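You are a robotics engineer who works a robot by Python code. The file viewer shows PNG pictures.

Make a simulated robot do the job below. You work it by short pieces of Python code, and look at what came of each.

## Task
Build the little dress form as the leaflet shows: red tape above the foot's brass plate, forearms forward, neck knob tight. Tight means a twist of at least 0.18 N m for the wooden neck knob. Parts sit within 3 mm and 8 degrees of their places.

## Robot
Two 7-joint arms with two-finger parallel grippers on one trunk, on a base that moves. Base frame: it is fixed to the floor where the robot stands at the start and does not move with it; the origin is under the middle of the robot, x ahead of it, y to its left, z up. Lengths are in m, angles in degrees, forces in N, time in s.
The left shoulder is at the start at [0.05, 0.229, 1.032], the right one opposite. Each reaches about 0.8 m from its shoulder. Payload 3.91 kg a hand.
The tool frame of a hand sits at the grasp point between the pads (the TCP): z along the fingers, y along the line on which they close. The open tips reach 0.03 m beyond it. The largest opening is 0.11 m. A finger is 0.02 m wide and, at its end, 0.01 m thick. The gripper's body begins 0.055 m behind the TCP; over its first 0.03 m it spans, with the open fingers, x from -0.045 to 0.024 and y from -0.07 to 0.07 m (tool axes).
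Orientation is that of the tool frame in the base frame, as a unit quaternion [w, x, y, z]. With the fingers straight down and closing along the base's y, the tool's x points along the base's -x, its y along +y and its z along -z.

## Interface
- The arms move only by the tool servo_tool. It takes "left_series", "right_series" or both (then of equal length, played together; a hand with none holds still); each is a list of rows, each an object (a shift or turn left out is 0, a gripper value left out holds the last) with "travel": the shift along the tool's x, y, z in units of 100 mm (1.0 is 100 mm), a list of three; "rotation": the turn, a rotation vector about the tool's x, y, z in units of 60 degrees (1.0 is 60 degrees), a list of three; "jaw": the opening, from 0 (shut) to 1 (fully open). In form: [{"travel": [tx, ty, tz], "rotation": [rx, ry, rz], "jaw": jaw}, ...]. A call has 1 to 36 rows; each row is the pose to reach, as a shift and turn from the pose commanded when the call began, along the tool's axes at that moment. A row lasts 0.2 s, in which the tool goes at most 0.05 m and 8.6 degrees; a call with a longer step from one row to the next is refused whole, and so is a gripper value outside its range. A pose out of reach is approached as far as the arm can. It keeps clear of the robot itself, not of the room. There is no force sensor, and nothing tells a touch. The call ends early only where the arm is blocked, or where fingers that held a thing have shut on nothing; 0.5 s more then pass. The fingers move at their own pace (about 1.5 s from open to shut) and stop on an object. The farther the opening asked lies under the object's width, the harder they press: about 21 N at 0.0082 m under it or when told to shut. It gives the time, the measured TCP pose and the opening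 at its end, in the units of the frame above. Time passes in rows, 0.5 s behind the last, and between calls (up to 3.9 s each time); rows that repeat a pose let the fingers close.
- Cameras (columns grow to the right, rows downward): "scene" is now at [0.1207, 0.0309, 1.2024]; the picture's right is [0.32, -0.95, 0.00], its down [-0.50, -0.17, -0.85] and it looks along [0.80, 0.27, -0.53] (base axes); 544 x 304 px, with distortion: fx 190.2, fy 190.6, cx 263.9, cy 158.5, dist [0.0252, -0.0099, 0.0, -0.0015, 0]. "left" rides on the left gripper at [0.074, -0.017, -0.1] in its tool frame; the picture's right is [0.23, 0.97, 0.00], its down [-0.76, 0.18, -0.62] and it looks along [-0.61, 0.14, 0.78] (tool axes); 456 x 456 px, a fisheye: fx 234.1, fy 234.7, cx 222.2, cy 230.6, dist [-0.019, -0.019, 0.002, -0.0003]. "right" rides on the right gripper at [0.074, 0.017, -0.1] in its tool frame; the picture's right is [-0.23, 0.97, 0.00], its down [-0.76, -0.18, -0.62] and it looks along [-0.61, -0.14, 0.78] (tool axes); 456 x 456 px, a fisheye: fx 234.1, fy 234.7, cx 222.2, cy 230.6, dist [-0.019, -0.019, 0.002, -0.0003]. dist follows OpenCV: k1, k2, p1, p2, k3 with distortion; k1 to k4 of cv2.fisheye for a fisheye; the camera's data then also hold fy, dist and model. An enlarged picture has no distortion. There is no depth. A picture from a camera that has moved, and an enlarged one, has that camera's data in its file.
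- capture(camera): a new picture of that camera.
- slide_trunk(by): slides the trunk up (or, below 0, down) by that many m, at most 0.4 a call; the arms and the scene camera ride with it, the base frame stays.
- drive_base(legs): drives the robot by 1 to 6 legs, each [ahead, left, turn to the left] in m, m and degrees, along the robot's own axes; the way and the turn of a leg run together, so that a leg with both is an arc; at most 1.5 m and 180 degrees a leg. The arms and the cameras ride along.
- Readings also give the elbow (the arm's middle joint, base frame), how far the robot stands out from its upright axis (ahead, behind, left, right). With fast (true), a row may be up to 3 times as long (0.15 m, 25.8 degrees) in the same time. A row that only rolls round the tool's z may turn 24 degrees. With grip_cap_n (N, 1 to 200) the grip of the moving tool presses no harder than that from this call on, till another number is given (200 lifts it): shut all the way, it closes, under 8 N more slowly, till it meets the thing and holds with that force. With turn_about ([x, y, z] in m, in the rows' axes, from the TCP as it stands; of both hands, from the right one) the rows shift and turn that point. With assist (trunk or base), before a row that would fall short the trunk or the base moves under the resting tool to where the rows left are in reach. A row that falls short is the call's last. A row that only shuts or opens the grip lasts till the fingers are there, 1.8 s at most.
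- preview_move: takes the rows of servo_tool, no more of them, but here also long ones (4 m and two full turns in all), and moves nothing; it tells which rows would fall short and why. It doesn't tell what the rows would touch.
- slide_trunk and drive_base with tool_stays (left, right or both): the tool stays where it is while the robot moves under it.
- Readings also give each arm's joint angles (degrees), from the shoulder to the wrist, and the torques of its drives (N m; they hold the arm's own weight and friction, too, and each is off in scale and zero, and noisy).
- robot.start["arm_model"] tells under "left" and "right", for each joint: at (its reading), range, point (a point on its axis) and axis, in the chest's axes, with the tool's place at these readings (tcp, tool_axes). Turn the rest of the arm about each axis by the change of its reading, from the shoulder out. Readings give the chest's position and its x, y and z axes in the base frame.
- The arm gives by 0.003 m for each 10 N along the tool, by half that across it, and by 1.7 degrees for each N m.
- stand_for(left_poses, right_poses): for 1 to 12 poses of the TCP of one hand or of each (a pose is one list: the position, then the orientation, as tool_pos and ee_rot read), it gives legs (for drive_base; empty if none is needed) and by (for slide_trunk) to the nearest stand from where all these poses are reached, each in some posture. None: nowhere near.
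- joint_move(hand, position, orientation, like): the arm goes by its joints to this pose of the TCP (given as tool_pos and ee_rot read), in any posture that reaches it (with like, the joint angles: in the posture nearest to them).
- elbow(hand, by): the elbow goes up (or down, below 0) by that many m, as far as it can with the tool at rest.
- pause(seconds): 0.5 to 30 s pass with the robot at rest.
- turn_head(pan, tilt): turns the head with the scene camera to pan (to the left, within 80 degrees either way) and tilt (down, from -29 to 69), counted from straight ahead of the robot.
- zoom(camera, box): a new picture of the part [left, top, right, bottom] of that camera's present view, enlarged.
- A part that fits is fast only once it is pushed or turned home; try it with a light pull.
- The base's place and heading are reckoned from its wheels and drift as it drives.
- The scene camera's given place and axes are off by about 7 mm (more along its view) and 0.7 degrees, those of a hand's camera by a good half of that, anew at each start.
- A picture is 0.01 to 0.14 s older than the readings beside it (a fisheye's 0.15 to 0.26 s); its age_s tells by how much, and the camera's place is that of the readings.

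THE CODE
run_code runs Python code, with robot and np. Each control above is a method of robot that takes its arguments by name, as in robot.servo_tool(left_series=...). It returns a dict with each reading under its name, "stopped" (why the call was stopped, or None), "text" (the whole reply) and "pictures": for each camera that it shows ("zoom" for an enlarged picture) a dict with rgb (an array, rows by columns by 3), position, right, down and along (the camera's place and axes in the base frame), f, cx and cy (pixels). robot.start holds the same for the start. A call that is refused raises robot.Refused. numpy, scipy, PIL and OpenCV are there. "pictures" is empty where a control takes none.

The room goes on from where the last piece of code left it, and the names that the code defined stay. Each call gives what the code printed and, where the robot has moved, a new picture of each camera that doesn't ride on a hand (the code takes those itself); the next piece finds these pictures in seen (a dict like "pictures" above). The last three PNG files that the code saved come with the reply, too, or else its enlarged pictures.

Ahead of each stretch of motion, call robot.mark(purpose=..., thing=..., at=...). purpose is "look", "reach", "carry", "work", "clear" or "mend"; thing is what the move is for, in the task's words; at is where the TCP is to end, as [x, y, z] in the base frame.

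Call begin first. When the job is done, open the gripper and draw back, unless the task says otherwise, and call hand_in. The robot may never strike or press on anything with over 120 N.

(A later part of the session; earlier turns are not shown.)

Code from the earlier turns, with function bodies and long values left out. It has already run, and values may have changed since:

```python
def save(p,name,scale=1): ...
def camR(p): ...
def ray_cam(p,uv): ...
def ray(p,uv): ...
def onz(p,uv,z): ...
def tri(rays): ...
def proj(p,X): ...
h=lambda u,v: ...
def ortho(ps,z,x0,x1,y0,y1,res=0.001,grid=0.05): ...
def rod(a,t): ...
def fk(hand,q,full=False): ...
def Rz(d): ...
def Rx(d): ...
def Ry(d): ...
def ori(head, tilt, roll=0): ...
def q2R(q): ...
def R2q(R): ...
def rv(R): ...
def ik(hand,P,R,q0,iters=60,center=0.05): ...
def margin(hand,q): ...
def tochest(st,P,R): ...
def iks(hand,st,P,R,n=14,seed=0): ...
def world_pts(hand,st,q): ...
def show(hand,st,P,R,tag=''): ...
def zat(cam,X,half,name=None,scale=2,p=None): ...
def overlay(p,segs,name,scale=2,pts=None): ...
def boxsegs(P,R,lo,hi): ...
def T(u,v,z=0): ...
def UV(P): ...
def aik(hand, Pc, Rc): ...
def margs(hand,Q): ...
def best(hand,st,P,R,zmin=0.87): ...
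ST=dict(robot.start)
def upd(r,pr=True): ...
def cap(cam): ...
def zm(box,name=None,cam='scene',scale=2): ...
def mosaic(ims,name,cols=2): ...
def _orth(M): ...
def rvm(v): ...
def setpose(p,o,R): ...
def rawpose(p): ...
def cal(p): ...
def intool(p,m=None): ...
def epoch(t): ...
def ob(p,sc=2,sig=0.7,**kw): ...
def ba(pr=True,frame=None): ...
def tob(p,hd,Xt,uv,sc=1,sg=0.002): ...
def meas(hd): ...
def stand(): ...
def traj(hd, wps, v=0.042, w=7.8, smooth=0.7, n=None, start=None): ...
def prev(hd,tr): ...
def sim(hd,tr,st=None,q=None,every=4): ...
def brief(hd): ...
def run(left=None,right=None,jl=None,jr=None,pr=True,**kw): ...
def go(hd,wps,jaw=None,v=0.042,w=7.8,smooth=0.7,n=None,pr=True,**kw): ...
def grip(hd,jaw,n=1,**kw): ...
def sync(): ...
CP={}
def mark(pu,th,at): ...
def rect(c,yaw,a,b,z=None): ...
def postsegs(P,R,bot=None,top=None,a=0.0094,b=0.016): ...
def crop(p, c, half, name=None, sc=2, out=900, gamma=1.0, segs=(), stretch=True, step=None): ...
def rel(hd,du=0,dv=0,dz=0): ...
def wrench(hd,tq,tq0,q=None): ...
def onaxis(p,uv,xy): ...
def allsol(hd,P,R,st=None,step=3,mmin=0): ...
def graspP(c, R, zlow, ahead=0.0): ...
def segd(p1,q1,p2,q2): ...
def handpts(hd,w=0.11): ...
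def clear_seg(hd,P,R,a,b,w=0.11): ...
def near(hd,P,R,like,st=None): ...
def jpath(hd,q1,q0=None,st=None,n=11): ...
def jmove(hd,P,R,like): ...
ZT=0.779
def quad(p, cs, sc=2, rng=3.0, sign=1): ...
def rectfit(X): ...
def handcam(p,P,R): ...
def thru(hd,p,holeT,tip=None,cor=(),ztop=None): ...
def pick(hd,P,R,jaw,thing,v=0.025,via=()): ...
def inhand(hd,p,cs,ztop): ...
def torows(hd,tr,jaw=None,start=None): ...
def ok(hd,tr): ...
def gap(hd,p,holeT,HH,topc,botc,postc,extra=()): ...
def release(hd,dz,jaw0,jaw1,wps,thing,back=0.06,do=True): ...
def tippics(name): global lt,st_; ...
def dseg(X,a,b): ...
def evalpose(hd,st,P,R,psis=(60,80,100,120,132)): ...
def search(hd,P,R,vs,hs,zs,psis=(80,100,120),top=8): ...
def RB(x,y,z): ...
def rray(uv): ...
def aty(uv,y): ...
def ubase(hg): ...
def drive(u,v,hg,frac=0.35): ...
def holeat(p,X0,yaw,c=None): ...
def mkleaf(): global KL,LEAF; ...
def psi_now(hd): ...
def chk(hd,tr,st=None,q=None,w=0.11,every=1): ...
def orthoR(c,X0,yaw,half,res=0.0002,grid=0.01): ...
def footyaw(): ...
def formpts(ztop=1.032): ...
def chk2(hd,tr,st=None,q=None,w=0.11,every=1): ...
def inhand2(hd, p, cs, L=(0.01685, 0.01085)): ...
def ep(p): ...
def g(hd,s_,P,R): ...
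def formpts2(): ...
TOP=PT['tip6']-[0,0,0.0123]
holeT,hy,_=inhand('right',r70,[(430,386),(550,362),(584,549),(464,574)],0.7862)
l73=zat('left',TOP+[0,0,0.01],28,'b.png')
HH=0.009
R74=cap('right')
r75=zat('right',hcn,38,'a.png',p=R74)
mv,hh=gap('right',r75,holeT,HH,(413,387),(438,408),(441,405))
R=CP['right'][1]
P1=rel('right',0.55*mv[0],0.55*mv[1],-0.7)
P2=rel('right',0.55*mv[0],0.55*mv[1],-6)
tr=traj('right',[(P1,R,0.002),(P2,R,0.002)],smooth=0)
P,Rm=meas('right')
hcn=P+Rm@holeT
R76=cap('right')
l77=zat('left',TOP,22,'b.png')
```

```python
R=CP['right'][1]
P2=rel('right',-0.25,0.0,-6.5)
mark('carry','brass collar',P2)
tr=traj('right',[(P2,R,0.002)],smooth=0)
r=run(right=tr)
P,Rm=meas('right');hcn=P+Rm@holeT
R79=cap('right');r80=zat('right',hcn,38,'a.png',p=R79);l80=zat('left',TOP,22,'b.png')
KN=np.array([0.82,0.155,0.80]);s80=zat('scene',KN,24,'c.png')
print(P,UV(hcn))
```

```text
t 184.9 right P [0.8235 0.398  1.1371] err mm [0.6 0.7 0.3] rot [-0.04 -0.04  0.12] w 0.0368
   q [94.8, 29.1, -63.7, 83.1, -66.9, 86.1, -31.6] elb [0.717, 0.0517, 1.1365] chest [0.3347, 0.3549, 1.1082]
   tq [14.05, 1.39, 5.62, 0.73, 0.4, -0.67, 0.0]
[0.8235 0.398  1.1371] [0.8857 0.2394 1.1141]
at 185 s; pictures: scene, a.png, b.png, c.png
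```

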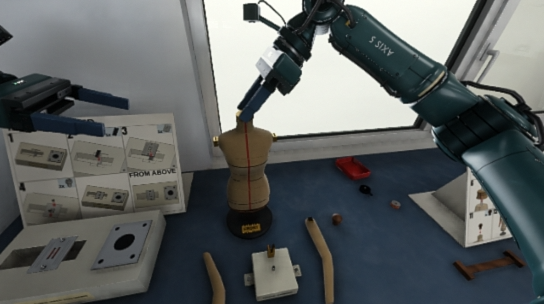

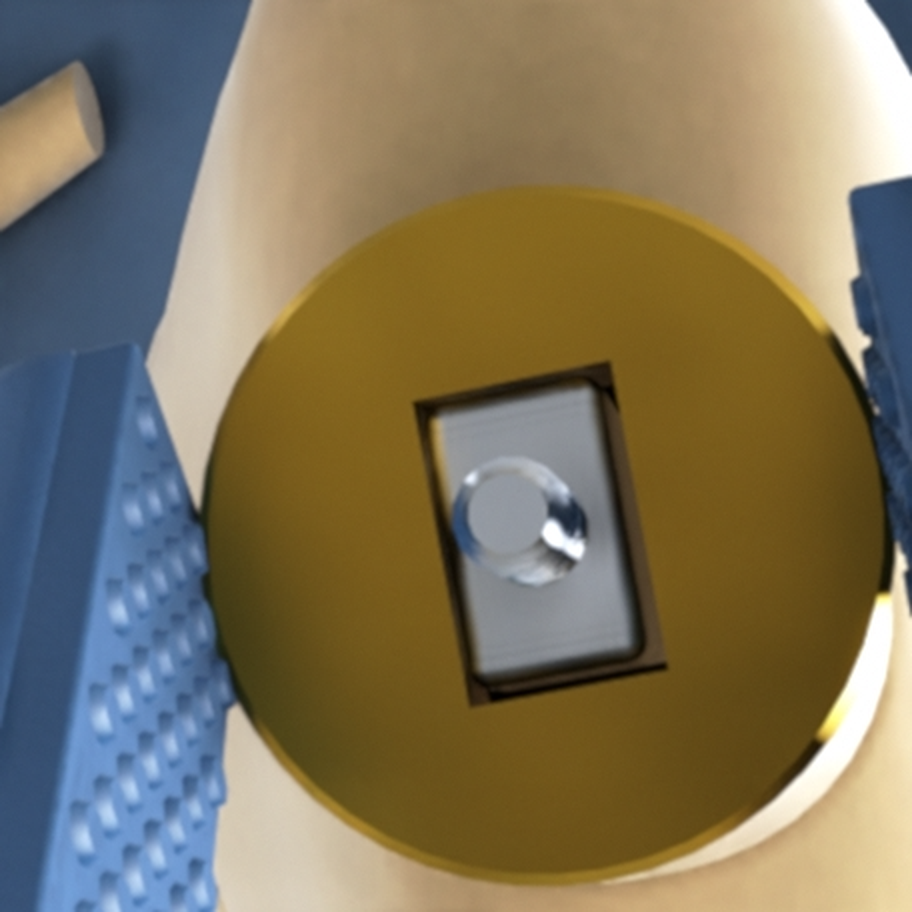

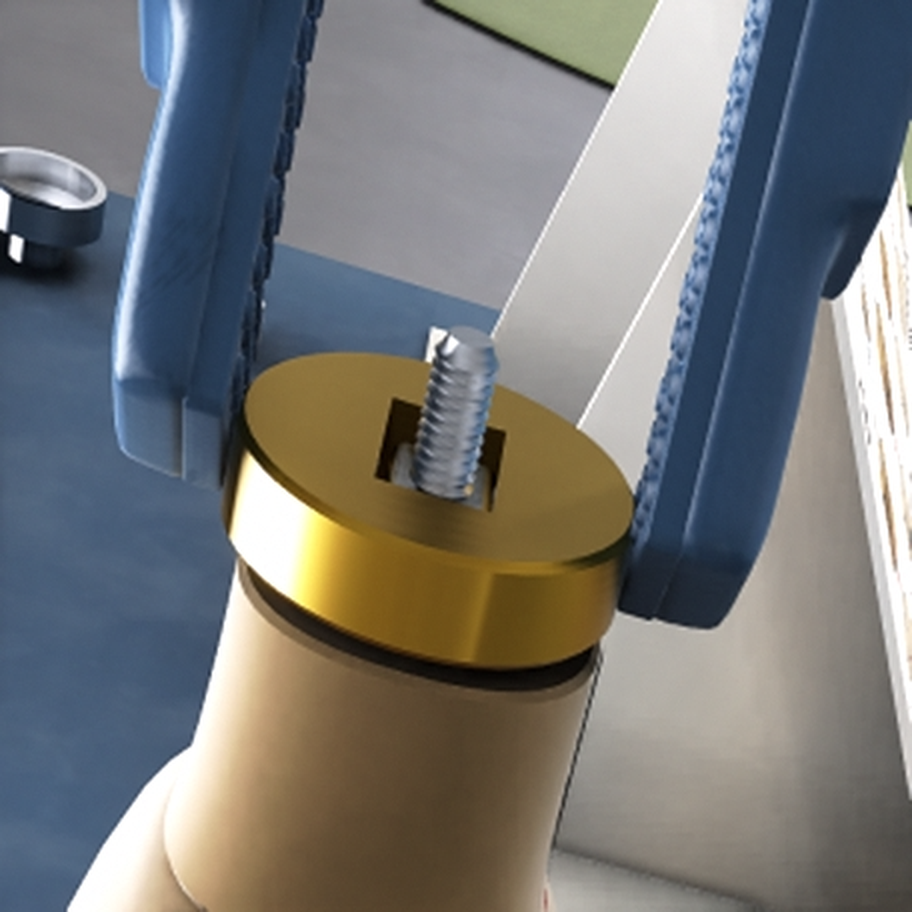

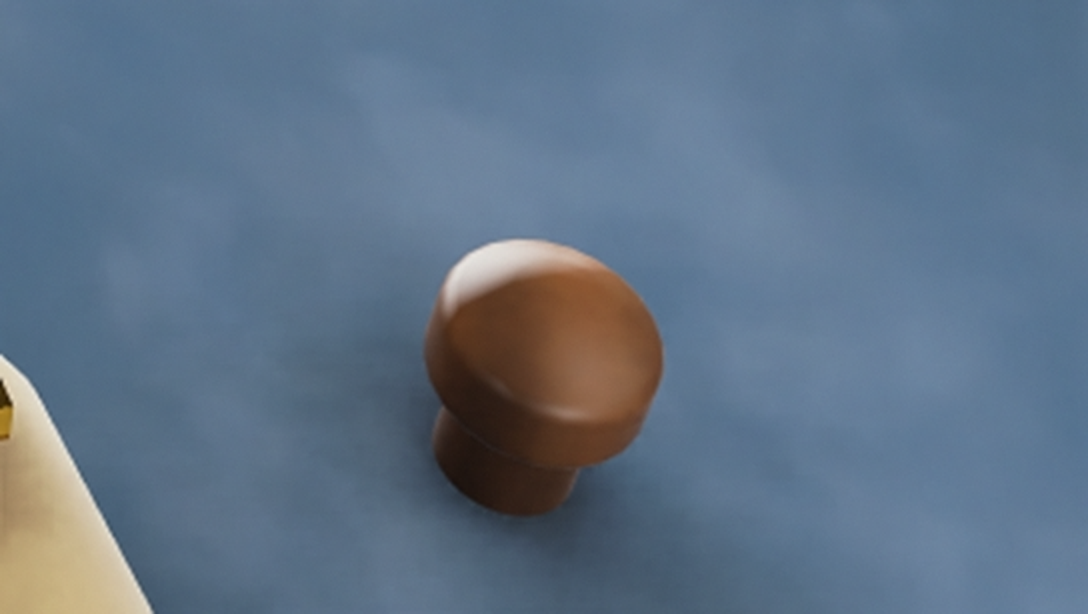

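```python
c=cal(s80)
print('base centre',onz(c,h(505,453),ZT),'dia',np.linalg.norm(onz(c,h(433,445),ZT)-onz(c,h(579,461),ZT)))
B=onz(c,h(505,453),ZT)
X,e=onaxis(c,h(551,331),B);print('head top rim centre',X,e,'dia',np.linalg.norm(onz(c,h(438,312),X[2])-onz(c,h(664,350),X[2])))
X2,e=onaxis(c,h(538,372),B);print('head bottom centre',X2,e)
st=stand();print(st)
for dz in (0,0.04,0.08,0.12,0.16):
    s2=np.array(st,float);s2[3]+=dz
    print(dz,'top',evalpose('right',s2,T(0.885,0.239,1.155),ori(100,0),psis=(80,100,112,120,132,144))[:,0].round(0),'top hi',evalpose('right',s2,T(0.885,0.239,1.18),ori(100,0),psis=(80,100,112,120,132,144))[:,0].round(0),'pick',evalpose('right',s2,np.array([0.82,0.155,0.815]),ori(40,0),psis=(60,80,100,120))[:,0].round(0))
print(psi_now('right'))
print(ST['text'])
print([ (j['range']) for j in robot.start['arm_model']['right']['joints']] if 'joints' in robot.start['arm_model']['right'] else robot.start['arm_model']['right'])
```

```text
base centre [0.8133 0.1509 0.779 ] dia 0.01878879285591145
head top rim centre [0.8133 0.1509 0.8046] [3.907887285761748e-05, 3.907887285780235e-05] dia 0.027980162482197705
head bottom centre [0.8132 0.1508 0.7964] [0.00010861827014078272, 0.00010861827014072714]
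(0.3347, 0.3549, np.float64(9.625281191490231), 1.1082)
0 top [-2.  8. 14. 18. 22. 18.] top hi [-4.  5. 11. 14. 19. 19.] pick [12. 26. 41. 12.]
0.04 top [ 1. 13. 19. 23. 27. 17.] top hi [-1. 10. 16. 20. 25. 18.] pick [16. 30. 44. 14.]
0.08 top [ 5. 17. 24. 28. 26. 16.] top hi [ 3. 14. 21. 25. 27. 16.] pick [21. 34. 45. 16.]
0.12 top [ 8. 21. 28. 33. 24. 14.] top hi [ 6. 18. 25. 30. 25. 15.] pick [26. 38. 47. 19.]
0.16 top [12. 25. 32. 33. 23. 13.] top hi [ 9. 22. 30. 34. 24. 14.] pick [31. 43. 48. 21.]
72.0
t: 184.9
left_tool_pos: [0.7558, 0.6499, 1.1404]
left_ee_rot: [0.363, 0.638, -0.497, 0.463]
left_grip_width: 0.0997
left_joint angles: [76.7, 65.3, -55.8, 93.7, 146.0, -71.0, 122.4]
left_joint torques: [12.54, 0.95, 8.27, 0.68, 0.77, 0.64, 0.03]
left_elbow: [0.4399, 0.8833, 1.0859]
right_tool_pos: [0.8235, 0.398, 1.1371]
right_ee_rot: [-0.258, 0.596, 0.73, 0.211]
right_grip_width: 0.0368
right_joint angles: [94.8, 29.1, -63.7, 83.1, -66.9, 86.1, -31.6]
right_joint torques: [14.05, 1.39, 5.62, 0.73, 0.4, -0.67, 0.0]
right_elbow: [0.717, 0.0517, 1.1365]
right joints allow a turn about the tool's z of: [240.0, -140.0]
trunk travel left (down, up): [-0.328, 0.175]
robot x, y, heading: [0.3331, 0.3559, 9.8]
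stands out: [0.549, 0.295, 0.57, 0.437]
chest position: [0.3347, 0.3549, 1.1082]
chest axes: [[0.9859, 0.1672, -0.0001], [-0.1672, 0.9859, 0.0], [0.0001, 0.0, 1.0]]
head pan, tilt: [-8.0, 36.0]
{'at': [112.87, 8.81, -74.54, 67.82, -74.53, 115.16, -114.37], 'range': [[-66.0, 170.0], [-23.0, 147.0], [-147.0, 147.0], [2.0, 144.0], [-164.0, 164.0], [-115.0, 115.0], [-172.0, 172.0]], 'point': [[0.05, -0.1646, 0.0], [0.05, -0.229, 0.0], [0.1347, -0.2432, 0.0357], [0.3329, -0.2574, 0.1251], [0.3854, -0.1883, 0.1708], [0.4617, -0.0202, 0.2576], [0.4617, -0.0202, 0.2026]], 'axis': [[0.0, -1.0, 0.0], [0.3886, 0.0, -0.9214], [0.9105, -0.1532, 0.384], [-0.4122, -0.2633, 0.8722], [0.3738, 0.8242, 0.4255], [-0.9107, 0.413, 0.0001], [0.0001, 0.0003, -1.0]], 'slides': [False, False, False, False, False, False, False], 'tcp': [0.4617, -0.0202, 0.0676], 'tool_axes': [[-1.0, 0.0004, -0.0001], [0.0004, 1.0, 0.0003], [0.0001, 0.0003, -1.0]]}
at 185 s; pictures: none, as the robot has not moved
```

```python
import os
print(sorted(f for f in os.listdir('.') if f.endswith('.png')),os.getcwd())
pics=[k for k,v in globals().items() if isinstance(v,dict) and 'rgb' in v];print(pics)
```

```text
['a.png', 'b.png', 'c.png'] /workdir/runs/start0
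['p', 'L0', 'R0', 'S0', 'zR', 'zS', 'zL', 'zP', 'zS1', 'zS2', 'zS3', 'zB', 'zP1', 'zP2', 'zC', 'zN', 'zF', 'zG', 'zG2', 'zRp', 'zLa', 'zRn', 'c', 'S1', 'L1', 'R1', 'f1', 'f1r', 's1b', 's1p', 's1n', 'l1n', 'S2', 's2p', 's2c', 's2f', 's2h', 'R2', 'r2a', 'R3', 'r3a', 's3', 'R4', 'L4', 'r4', 'l4', 's4', 'cr', 'cl', 'r5', 'l5', 'r6', 'l6', 'S6', 's6', 's7', 'l7', 's8', 'l8', 's9', 'l9', 's10', 'L11', 'l11t', 'l11f', 's11', 'L12', 'R12', 'S12', 'l12', 'r12', 's12', 's12h', 'L13', 'l13', 's13', 'L14', 'l14', 's14', 'l14w', 'l15', 'l16', 'l17', 's17', 's17t', 'l18', 's18', 'R19', 'L19', 'r19', 'r19w', 'l19t', 's19t', 'l19f', 'r20', 'l20', 's20', 'r21', 'r22', 'r23', 'l23', 's23', 'R24', 'r24', 'r24h', 'lt', 'st_', 'R25', 'r25', 'r25w', 'r26', 's26', 'r27', 'r28', 's28', 'r29', 'l29', 'R30', 'r30', 'R31', 'r31', 's31', 'r32', 's32', 'r33', 'r34', 's34c', 's34s', 'l35', 'L35', 'R35', 'zb', 'L36', 'l36', 's36', 'l36a', 's36a', 'l36t', 's36t', 'S37', 'L37', 's37', 'l37', 'S38', 'L38', 's38', 'l38', 'l38s', 'l38c', 's38c', 'L39', 'l39', 'L40', 'l40', 'l40w', 'l41', 'S42', 'L42', 's42f', 's42t', 'l42', 's42c', 'l43', 's43', 'l44', 'l45', 's46', 'L47', 'l47', 'S47', 's47', 'L48', 'l48', 's48', 'l49', 's49', 'S50', 'L50', 's50f', 's50t', 'l50', 'l50t', 'l50h', 'l51', 's51', 'l52', 'l53', 'l54', 's55', 'l55', 's55n', 'R56', 'r56', 'L56', 'l56', 'l56t', 's56t', 'R57', 'r57', 'r58', 's58', 'R59', 'r60', 'R61', 'r62', 'R63', 'r64', 'l64', 'S65', 'L65', 's66', 'l66', 'cs_', 'R67', 'r68', 'l68', 'cl2', 'R69', 'r70', 'l70', 's71', 'l71', 'R72', 'r73', 'l73', 'R74', 'r75', 'R76', 'r77', 'l77', 's78', 'R79', 'r80', 'l80', 's80']
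at 185 s; pictures: none, as the robot has not moved
```

```python
from PIL import Image
names=['zR','zS','zL','zS1','zS2','zS3','zB','zG','zG2','zRp','zLa','S0']
W=Image.new('RGB',(544*4,456*3))
for i,k in enumerate(names): W.paste(Image.fromarray(globals()[k]['rgb']),((i%4)*544,(i//4)*456))
W.save('a.png')
```

```text
at 185 s; pictures: none, as the robot has not moved
```

View /workdir/runs/start0/a.png

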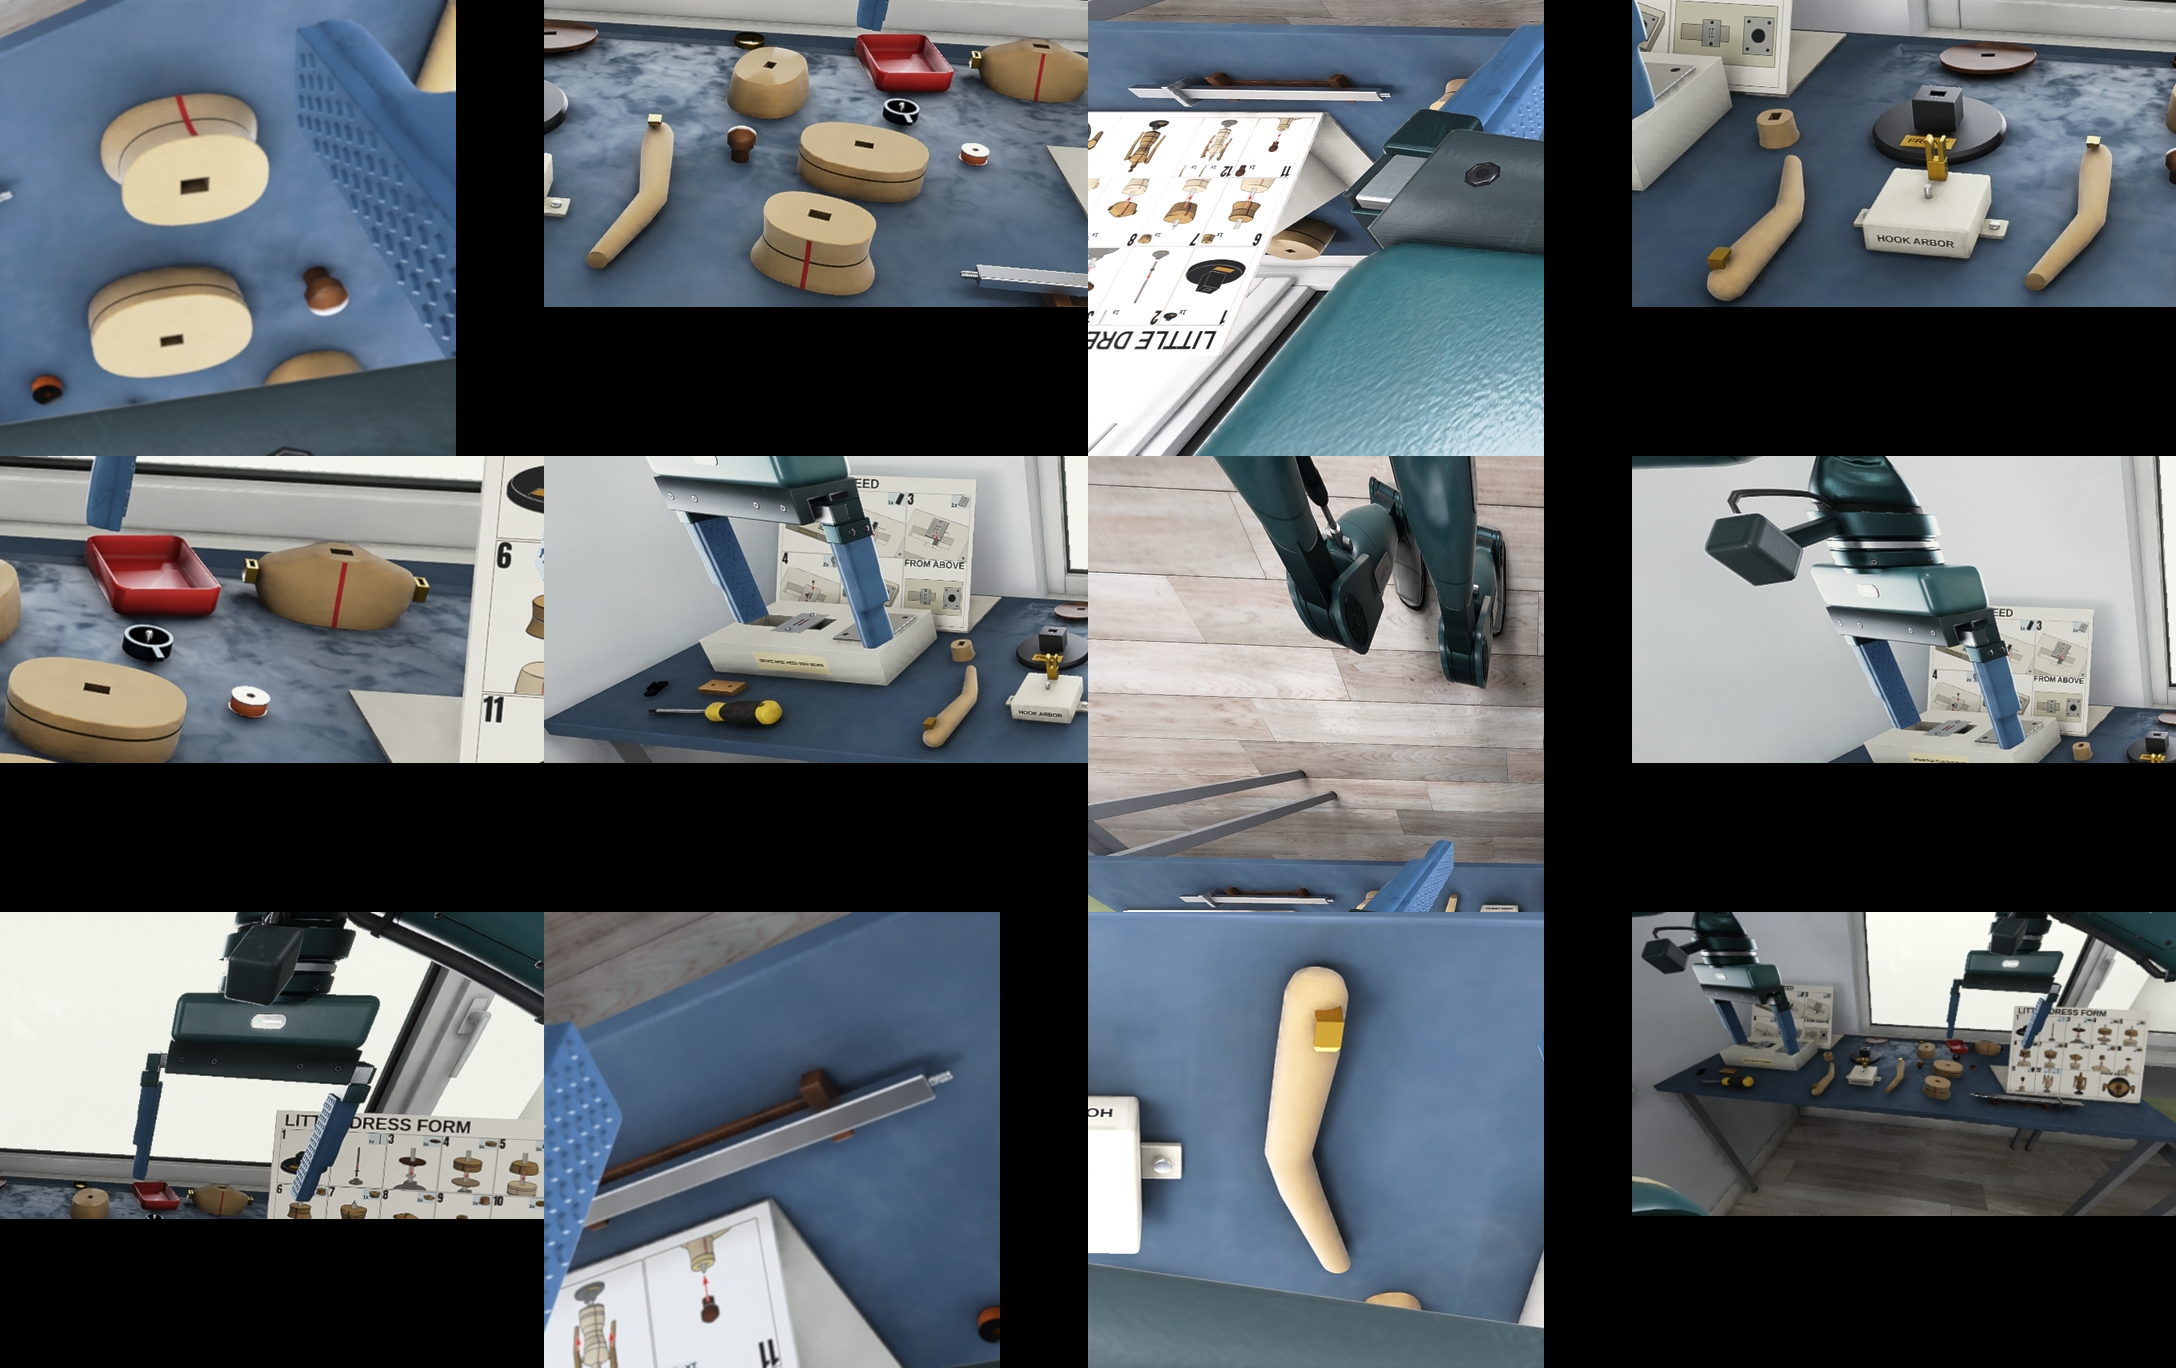

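```python
KN=np.array([0.8133,0.1509,0.8005])
Rk=ori(150,0);Pk=np.array([KN[0],KN[1],0.822])
wps=[(T(0.86,0.07,1.15),ori(115,25)),(T(0.83,-0.005,1.0),ori(140,6)),(Pk+[0,0,0.04],Rk)]
t2=release('right',0.0025,0.02,0.06,wps,'brass collar',back=0.05,do=False)
q=chk2('right',t2,w=0.06)
Rt=ori(200,0);Pt=T(0.885,0.239,1.1274+0.004+0.043)
t3=traj('right',[(Pk+[0,0,0.04],Rk,0.03),(T(0.85,0.06,1.1),ori(170,0)),(T(0.875,0.17,1.2),ori(190,0)),(Pt+[0,0,0.012],Rt),(Pt,Rt,0.008)],start=(Pk,Rk))
chk2('right',t3,q=q,w=0.03)
allr=t2[::2]+[(Pk,Rk)]+t3[::2]+[t3[-1]]+[(Pt-[0,0,0.01],ori(200-a,0)) for a in range(45,320,45)]
print(len(allr));prev('right',allr);
```

```text
right 15 rows: every row is in reach
post clearance [0.029, 0.035, 0.05, 0.079, 0.114, 0.142, 0.16, 0.161, 0.161, 0.172, 0.179, 0.185, 0.186, 0.186]
0 [ 96.  30. -64.  83. -66.  86. -32.] m 29 e 0.0 elb [0.72 0.05 1.14]
3 [101.  37. -65.  80. -61.  99. -43.] m 16 e 0.0 elb [0.7  0.01 1.16]
6 [100.  48. -73.  88. -65. 107. -65.] m 8 e 0.0 elb [ 0.67 -0.04  1.15]
9 [ 94.  58. -82. 102. -79. 100. -84.] m 15 e 0.0 elb [ 0.64 -0.08  1.12]
12 [ 84.  60. -90. 107. -94.  86. -92.] m 29 e 0.0 elb [ 0.63 -0.09  1.09]
13 [ 83.  60. -91. 107. -96.  84. -93.] m 31 e 0.0 elb [ 0.63 -0.09  1.09]
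0 [0.885 0.22  1.142] [ 96.  30. -64.  83. -66.  86. -32.] e 0.0 elb [ 0.71 -0.1   1.14] arm 0.168 hand 0.029 leaf 0.442
1 [0.885 0.203 1.162] [ 98.  31. -64.  81. -64.  89. -33.] e 0.0 elb [ 0.71 -0.1   1.15] arm 0.194 hand 0.035 leaf 0.441
2 [0.881 0.174 1.169] [100.  34. -64.  80. -62.  94. -37.] e 0.0 elb [ 0.7  -0.11  1.16] arm 0.218 hand 0.05 leaf 0.43
3 [0.873 0.135 1.162] [101.  37. -65.  80. -61.  99. -43.] e 0.0 elb [ 0.69 -0.13  1.16] arm 0.238 hand 0.076 leaf 0.403
4 [0.865 0.096 1.155] [102.  41. -67.  81. -61. 105. -50.] e 0.0 elb [ 0.68 -0.14  1.17] arm 0.257 hand 0.085 leaf 0.371
5 [0.858 0.065 1.136] [102.  44. -70.  83. -62. 107. -57.] e 0.0 elb [ 0.66 -0.16  1.16] arm 0.26 hand 0.09 leaf 0.34
6 [0.85  0.046 1.102] [100.  48. -73.  88. -65. 107. -65.] e 0.0 elb [ 0.65 -0.17  1.15] arm 0.242 hand 0.092 leaf 0.314
7 [0.843 0.028 1.067] [ 98.  52. -76.  93. -69. 105. -72.] e 0.0 elb [ 0.64 -0.19  1.14] arm 0.221 hand 0.106 leaf 0.291
8 [0.836 0.011 1.031] [ 97.  55. -79.  98. -74. 103. -79.] e 0.0 elb [ 0.63 -0.2   1.13] arm 0.202 hand 0.113 leaf 0.271
9 [ 0.831 -0.003  0.995] [ 94.  58. -82. 102. -79. 100. -84.] e 0.0 elb [ 0.61 -0.21  1.12] arm 0.183 hand 0.115 leaf 0.255
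10 [ 0.829 -0.008  0.955] [ 91.  59. -85. 105. -84.  95. -88.] e 0.0 elb [ 0.61 -0.21  1.11] arm 0.164 hand 0.117 leaf 0.247
11 [ 0.828 -0.01   0.914] [ 88.  60. -88. 106. -89.  90. -90.] e 0.0 elb [ 0.61 -0.21  1.1 ] arm 0.15 hand 0.12 leaf 0.242
12 [ 0.827 -0.012  0.876] [ 84.  60. -90. 107. -94.  86. -92.] e 0.0 elb [ 0.6  -0.21  1.09] arm 0.144 hand 0.129 leaf 0.238
13 [ 0.827 -0.013  0.862] [ 83.  60. -91. 107. -96.  84. -93.] e 0.0 elb [ 0.6  -0.21  1.09] arm 0.144 hand 0.129 leaf 0.238
0 [ 0.827 -0.013  0.832] [ 80.  59. -93. 106. -98.  80. -93.] e 0.0 elb [ 0.61 -0.21  1.08] arm 0.145 hand 0.129 leaf 0.238
1 [ 0.828 -0.011  0.86 ] [ 83.  60. -92. 107. -96.  84. -93.] e 0.0 elb [ 0.61 -0.21  1.09] arm 0.142 hand 0.128 leaf 0.239
2 [ 0.83  -0.002  0.897] [ 87.  59. -90. 107. -92.  88. -94.] e 0.0 elb [ 0.61 -0.21  1.1 ] arm 0.135 hand 0.115 leaf 0.247
3 [0.834 0.01  0.935] [ 91.  57. -88. 107. -89.  92. -96.] e 0.0 elb [ 0.62 -0.2   1.11] arm 0.133 hand 0.092 leaf 0.258
4 [0.838 0.021 0.974] [ 95.  54. -87. 105. -85.  97. -98.] e 0.0 elb [ 0.63 -0.19  1.13] arm 0.14 hand 0.079 leaf 0.27
5 [0.842 0.033 1.013] [ 100.   51.  -86.  103.  -81.  100. -100.] e 0.0 elb [ 0.64 -0.18  1.15] arm 0.155 hand 0.068 leaf 0.282
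6 [0.845 0.045 1.051] [ 104.   48.  -85.   99.  -78.  104. -103.] e 0.0 elb [ 0.65 -0.17  1.17] arm 0.177 hand 0.073 leaf 0.298
7 [0.849 0.058 1.089] [ 109.   44.  -85.   95.  -74.  107. -106.] e 0.0 elb [ 0.66 -0.16  1.19] arm 0.193 hand 0.087 leaf 0.32
8 [0.855 0.082 1.12 ] [ 113.   38.  -85.   89.  -72.  109. -109.] e 0.0 elb [ 0.67 -0.13  1.21] arm 0.197 hand 0.07 leaf 0.353
9 [0.862 0.112 1.147] [ 116.   32.  -86.   83.  -69.  110. -114.] e 0.0 elb [ 0.68 -0.1   1.23] arm 0.201 hand 0.066 leaf 0.392
10 [0.869 0.142 1.174] [ 119.   25.  -86.   76.  -68.  111. -120.] e 0.0 elb [ 0.69 -0.07  1.25] arm 0.211 hand 0.074 leaf 0.432
11 [0.875 0.174 1.194] [ 121.   18.  -87.   68.  -66.  112. -126.] e 0.0 elb [ 0.7  -0.04  1.26] arm 0.215 hand 0.053 leaf 0.471
12 [0.881 0.212 1.192] [ 121.   12.  -88.   63.  -66.  111. -131.] e 0.0 elb [ 0.7  -0.    1.27] arm 0.199 hand 0.034 leaf 0.502
13 [0.885 0.236 1.184] [ 121.    8.  -89.   60.  -65.  109. -134.] e 0.0 elb [0.71 0.02 1.27] arm 0.186 hand 0.029 leaf 0.521
14 [0.885 0.239 1.177] [ 121.    8.  -90.   61.  -65.  108. -134.] e 0.0 elb [0.71 0.02 1.27] arm 0.18 hand 0.024 leaf 0.521
15 [0.885 0.239 1.174] [ 121.    8.  -91.   61.  -64.  107. -134.] e 0.0 elb [0.71 0.02 1.27] arm 0.179 hand 0.022 leaf 0.52
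24
right 24 rows: every row is in reach
at 185 s; pictures: scene
```

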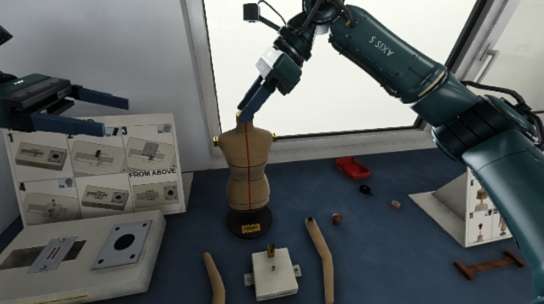

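```python
wps=[(T(0.86,0.07,1.14),ori(115,30)),(T(0.83,-0.005,1.0),ori(138,10)),(Pk+[0,0,0.035],Rk)]
release('right',0.0025,0.02,0.056,wps,'brass collar',back=0.05)
R81=cap('right');r82=zat('right',KN,45,'a.png',p=R81);l82=zat('left',TOP,22,'b.png');s82=zat('scene',KN+[0,0,0.025],36,'c.png')
```

```text
right 15 rows: every row is in reach
post clearance [0.027, 0.033, 0.048, 0.076, 0.111, 0.14, 0.159, 0.167, 0.167, 0.176, 0.18, 0.185, 0.186, 0.186]
t 188.6 right P [0.8149 0.1499 0.8548] err mm [ 1.6 -1.  -2.2] rot [-0.25 -0.05  0.34] w 0.056
   q [75.5, 59.6, -83.2, 106.2, -98.7, 86.6, -94.1] elb [0.6312, -0.0879, 1.0671] chest [0.3347, 0.3549, 1.1078]
   tq [10.44, 3.0, 5.65, 0.86, 0.1, -0.07, 0.1]
at 189 s; pictures: scene, a.png, b.png, c.png
```

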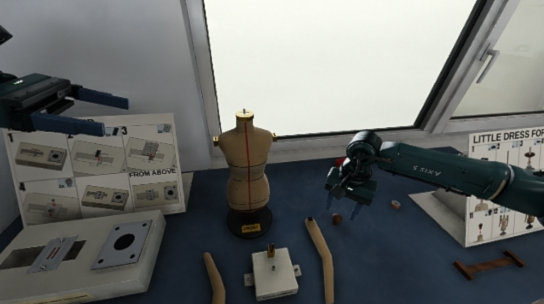

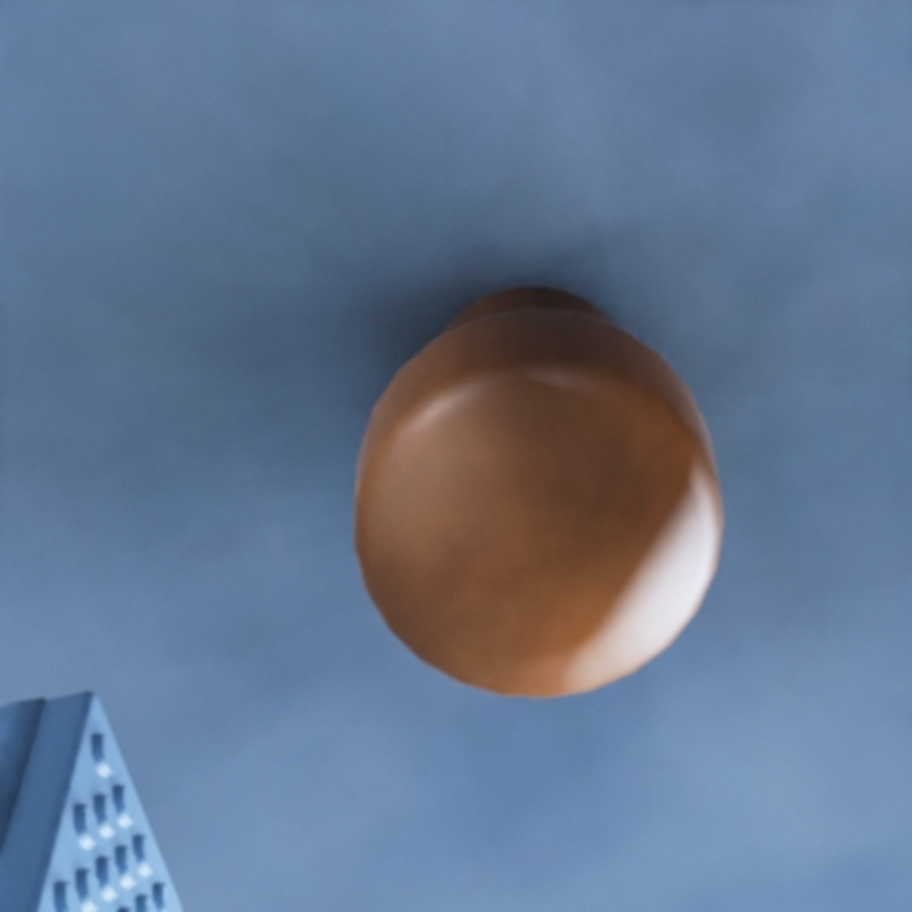

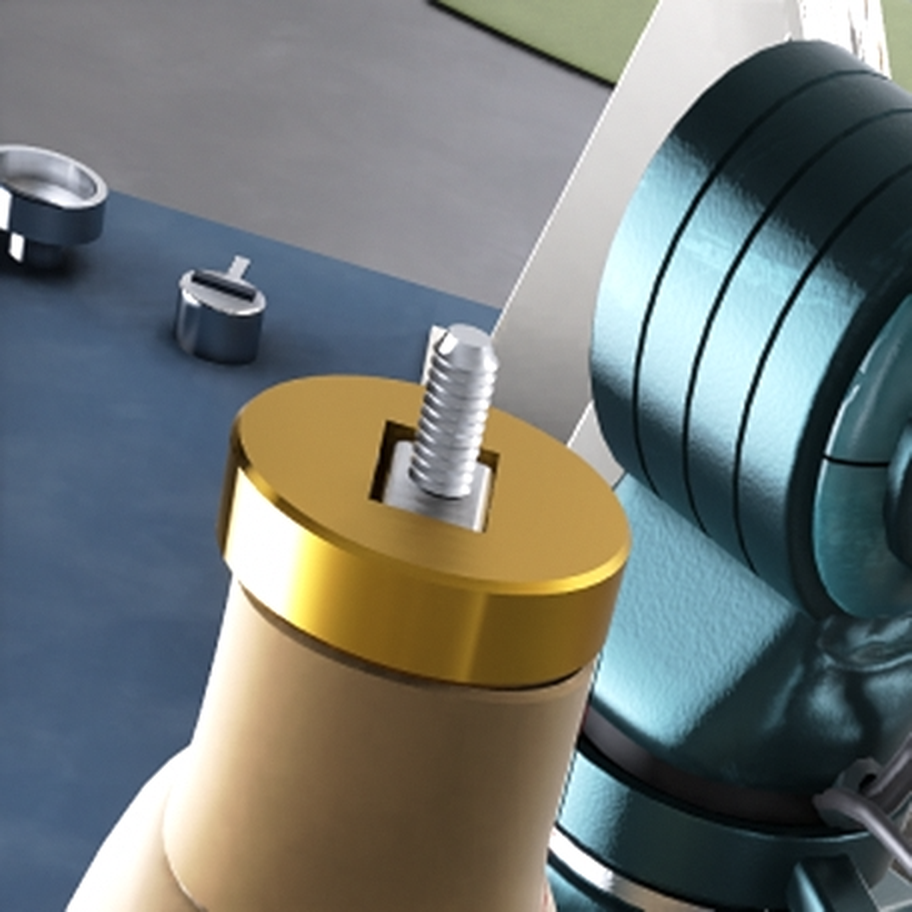

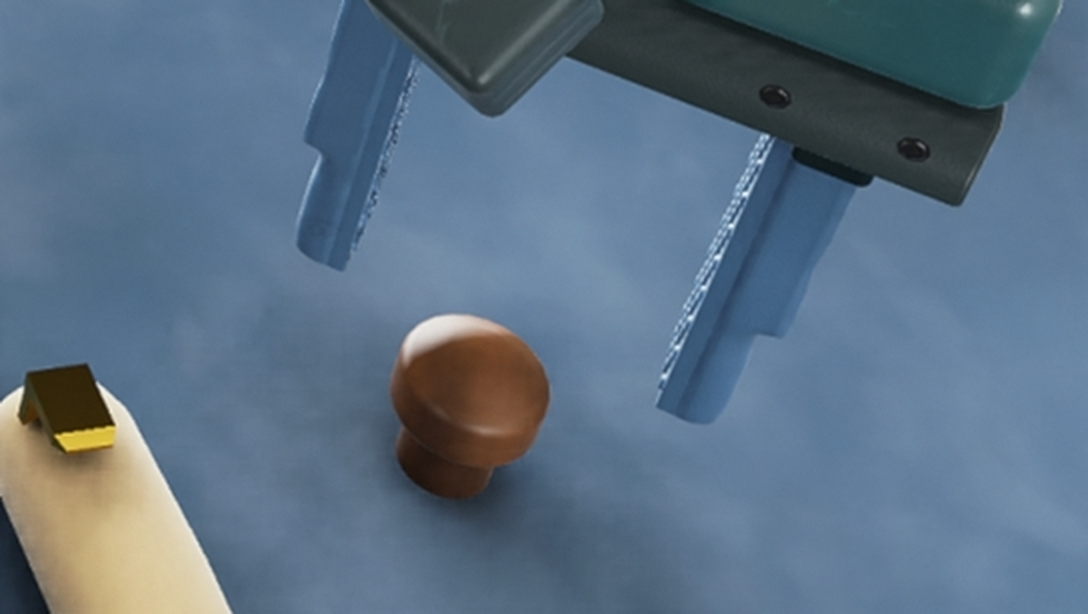

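```python
def circ(c,pts,z):
    X=np.array([onz(c,h(*uv),z) for uv in pts]);A=np.c_[2*X[:,:2],np.ones(len(X))];s=np.linalg.lstsq(A,(X[:,:2]**2).sum(1),rcond=None)[0]
    r=np.sqrt(s[2]+s[0]**2+s[1]**2);return np.array([s[0],s[1],z]),r,np.std(np.linalg.norm(X[:,:2]-s[:2],axis=1))
P,Rm=meas('right');Rm=_orth(Rm+CP['right'][1]);c=handcam(r82,P,Rm)
pr=[(356,545),(385,620),(460,683),(540,698),(620,680),(690,620),(724,520)]
ps=[(403,348),(425,322),(460,314),(500,324),(535,355),(550,392)]
for z in (0.802,0.805,0.808):
    a=circ(c,pr,z);print('R',a,Rm.T@(a[0]-P)*1000);print('S',circ(cal(s82),ps,z))
print('stem',circ(c,[(446,328),(480,299),(535,286),(580,298),(614,323)],0.779))
for z in (0.793,0.796): print('head bottom',circ(c,[(372,411),(410,362),(470,320),(540,308),(614,325),(665,360),(700,412)],z))
print(P)
```

```text
R (array([0.8143, 0.1514, 0.802 ]), np.float64(0.013802522992649379), np.float64(9.686498084269752e-05)) [ 1.3549  1.0696 52.7963]
S (array([0.8164, 0.1491, 0.802 ]), np.float64(0.013602744715725777), np.float64(0.00022712926368681946))
R (array([0.8131, 0.1524, 0.805 ]), np.float64(0.01352531934129871), np.float64(9.491958822178253e-05)) [ 2.8567  1.3194 49.7937]
S (array([0.8141, 0.1505, 0.805 ]), np.float64(0.01351540627432802), np.float64(0.00022567094653945773))
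R (array([0.8119, 0.1533, 0.808 ]), np.float64(0.01324811568994221), np.float64(9.297419560108673e-05)) [ 4.3584  1.5693 46.791 ]
S (array([0.8118, 0.1518, 0.808 ]), np.float64(0.013428067833013937), np.float64(0.00022421262939166016))
stem (array([0.8128, 0.1525, 0.779 ]), np.float64(0.008813751798212005), np.float64(3.556485578675378e-05))
head bottom (array([0.8138, 0.1516, 0.793 ]), np.float64(0.013773518684806132), np.float64(7.652470980321732e-05))
head bottom (array([0.8127, 0.1525, 0.796 ]), np.float64(0.013512617036246306), np.float64(7.507515842869794e-05))
[0.8149 0.1499 0.8548]
at 189 s; pictures: none, as the robot has not moved
```

```python
KN=np.array([0.8131,0.1524,0.800]);Pk=np.array([KN[0],KN[1],0.8212])
r=pick('right',Pk,Rk,0.014,'neck knob',v=0.014)
R83=cap('right');r84=zat('right',KN,50,'a.png',p=R83);s84=zat('scene',KN,24,'c.png')
```

```text
t 190.7 right P [0.8115 0.1533 0.8231] err mm [-0.6  0.3  0.6] rot [-0.11  0.03  0.2 ] w 0.0265
   q [72.1, 58.6, -84.7, 105.2, -101.7, 82.8, -93.5] elb [0.6307, -0.0861, 1.0513] chest [0.3347, 0.3549, 1.1078]
   tq [10.38, 3.81, 5.34, 1.34, 0.11, -0.04, 0.0]
at 191 s; pictures: scene, a.png, c.png
```

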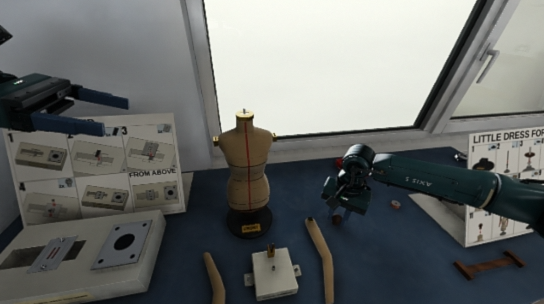

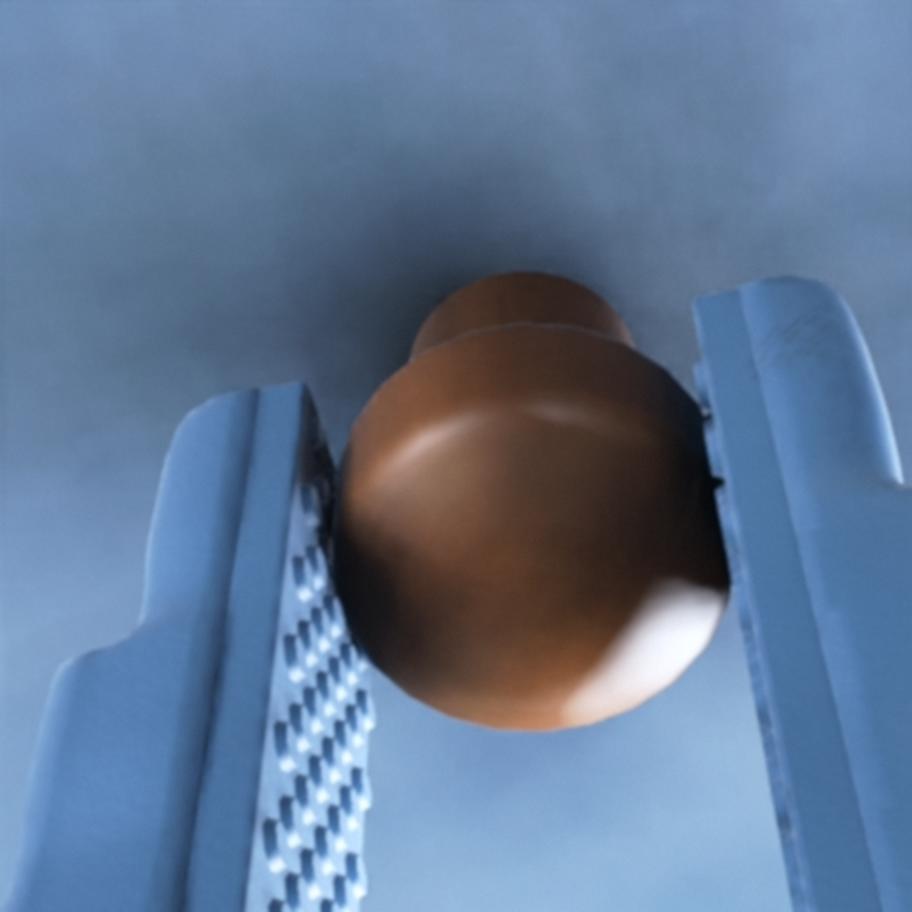

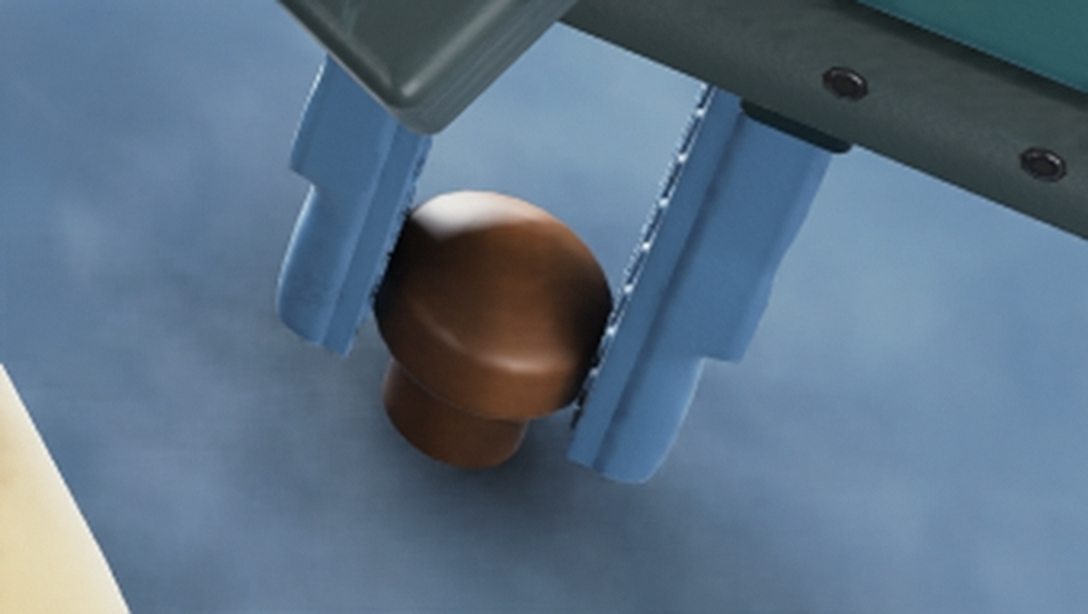

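```python
P,Rm=meas('right');Rm=_orth(Rm+CP['right'][1]);c=handcam(r84,P,Rm)
for z in (0.803,0.805,0.807):
    a=circ(c,[(345,612),(400,684),(460,718),(530,731),(610,717),(680,676),(725,610)],z);print(a,Rm.T@(a[0]-P)*1000)
for z in (0.779,0.781):
    a=circ(c,[(412,358),(432,312),(475,281),(530,271),(585,286),(622,318),(634,346)],z);print('stem',a,Rm.T@(a[0]-P)*1000)
for uv in ((303,381),(694,298)): print(Rm.T@(onz(c,h(*uv),P[2]-0.029)-P)*1000)
P0,R0_=CP['right']
Rt=ori(195,0);Pt=T(0.885,0.2395,1.1274+0.005+0.043)
t3=traj('right',[(P0+[0,0,0.04],Rk,0.03),(T(0.845,0.04,1.1),ori(165,0)),(T(0.875,0.17,1.195),ori(185,0)),(Pt+[0,0,0.01],Rt),(Pt,Rt,0.008)])
ok('right',t3);chk2('right',t3,w=0.03,every=2)
```

```text
(array([0.8157, 0.1506, 0.803 ]), np.float64(0.013835037124963237), np.float64(9.426999433540803e-05)) [-4.9564 -0.2739 20.1016]
(array([0.8146, 0.1515, 0.805 ]), np.float64(0.013598092836240675), np.float64(9.265548932503036e-05)) [-3.5677 -0.0378 18.101 ]
(array([0.8135, 0.1524, 0.807 ]), np.float64(0.013361148547476909), np.float64(9.10409843146541e-05)) [-2.1789  0.1983 16.1004]
stem (array([0.8133, 0.1522, 0.779 ]), np.float64(0.008958079738591104), np.float64(3.9900779608448884e-05)) [-2.1249  0.0032 44.1006]
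stem (array([0.8125, 0.1529, 0.781 ]), np.float64(0.008830815143159833), np.float64(3.933392189716749e-05)) [-1.0132  0.1951 42.1001]
[  9.3461 -13.8425  29.011 ]
[ 9.3629 14.1053 28.984 ]
right 16 rows: every row is in reach
0 [ 0.826 -0.011  0.833] [  73.   59.  -85.  106. -101.   84.  -93.] e 0.0 elb [ 0.6  -0.21  1.06] arm 0.143 hand 0.127 leaf 0.24
2 [ 0.829 -0.003  0.897] [ 81.  59. -82. 108. -95.  91. -94.] e 0.0 elb [ 0.61 -0.21  1.08] arm 0.136 hand 0.116 leaf 0.246
4 [0.835 0.014 0.976] [ 90.  55. -80. 106. -87. 100. -96.] e 0.0 elb [ 0.63 -0.2   1.11] arm 0.148 hand 0.087 leaf 0.263
6 [0.841 0.03  1.055] [ 101.   49.  -79.  100.  -79.  107. -100.] e 0.0 elb [ 0.65 -0.18  1.15] arm 0.189 hand 0.086 leaf 0.287
8 [0.851 0.068 1.12 ] [ 110.   40.  -81.   90.  -74.  111. -105.] e 0.0 elb [ 0.67 -0.14  1.2 ] arm 0.208 hand 0.083 leaf 0.341
10 [0.866 0.132 1.168] [ 117.   27.  -84.   78.  -69.  112. -113.] e 0.0 elb [ 0.69 -0.08  1.24] arm 0.209 hand 0.078 leaf 0.419
12 [0.88  0.203 1.19 ] [ 120.   14.  -87.   64.  -67.  111. -124.] e 0.0 elb [ 0.7  -0.01  1.26] arm 0.201 hand 0.034 leaf 0.496
14 [0.885 0.24  1.178] [ 120.    8.  -89.   60.  -66.  109. -129.] e 0.0 elb [0.71 0.02 1.26] arm 0.18 hand 0.025 leaf 0.523
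15 [0.885 0.24  1.175] [ 121.    8.  -90.   61.  -65.  108. -129.] e 0.0 elb [0.71 0.02 1.27] arm 0.179 hand 0.023 leaf 0.522
at 191 s; pictures: scene
```

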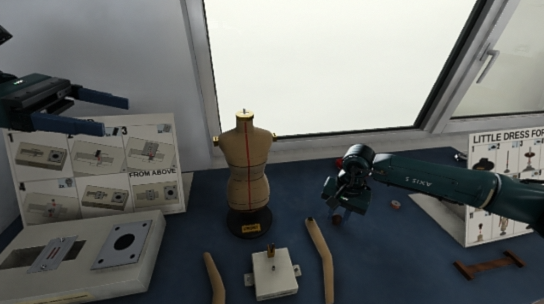

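```python
knobT=np.array([-0.0021,0,0.0441])
Pt=T(0.885,0.2395,1.1274+0.006)-Rt@knobT
t3=traj('right',[(P0+[0,0,0.04],Rk,0.03),(T(0.845,0.04,1.1),ori(165,0)),(T(0.875,0.17,1.195),ori(185,0)),(Pt+[0,0,0.01],Rt),(Pt,Rt,0.008)])
ok('right',t3)
mark('carry','neck knob',Pt)
r=run(right=t3)
R85=cap('right');r86=zat('right',TOP+[0,0,0.03],55,'a.png',p=R85);l86=zat('left',TOP+[0,0,0.02],26,'b.png');s86=zat('scene',TOP+[0,0,0.02],28,'c.png')
print(ST['text'])
```

```text
right 16 rows: every row is in reach
t 194.2 right P [0.8175 0.411  1.1764] err mm [-0.7  1.8 -1.1] rot [ 0.13 -0.1   0.06] w 0.0265
   q [123.6, 8.1, -95.3, 60.9, -60.4, 105.3, -130.1] elb [0.6832, 0.1568, 1.2765] chest [0.3335, 0.3547, 1.1074]
   tq [13.75, 3.52, 3.92, -1.71, 0.03, -0.05, 0.06]
t: 194.2
left_tool_pos: [0.7557, 0.6499, 1.1405]
left_ee_rot: [0.363, 0.638, -0.497, 0.463]
left_grip_width: 0.0997
left_joint angles: [76.8, 65.2, -55.7, 93.7, 145.9, -71.0, 122.5]
left_joint torques: [12.12, 1.05, 8.19, 0.65, 0.78, 0.62, 0.0]
left_elbow: [0.4397, 0.8825, 1.0857]
right_tool_pos: [0.8175, 0.411, 1.1764]
right_ee_rot: [0.001, -0.131, 0.991, 0.001]
right_grip_width: 0.0265
right_joint angles: [123.6, 8.1, -95.3, 60.9, -60.4, 105.3, -130.1]
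right_joint torques: [13.75, 3.52, 3.92, -1.71, 0.03, -0.05, 0.06]
right_elbow: [0.6832, 0.1568, 1.2765]
right joints allow a turn about the tool's z of: [320.0, -40.0]
trunk travel left (down, up): [-0.328, 0.175]
robot x, y, heading: [0.3331, 0.3559, 9.8]
stands out: [0.534, 0.295, 0.57, 0.318]
chest position: [0.3335, 0.3547, 1.1074]
chest axes: [[0.9859, 0.1672, 0.0], [-0.1672, 0.9859, 0.0], [0.0, 0.0001, 1.0]]
head pan, tilt: [-8.0, 36.0]
at 194 s; pictures: scene, a.png, b.png, c.png
```

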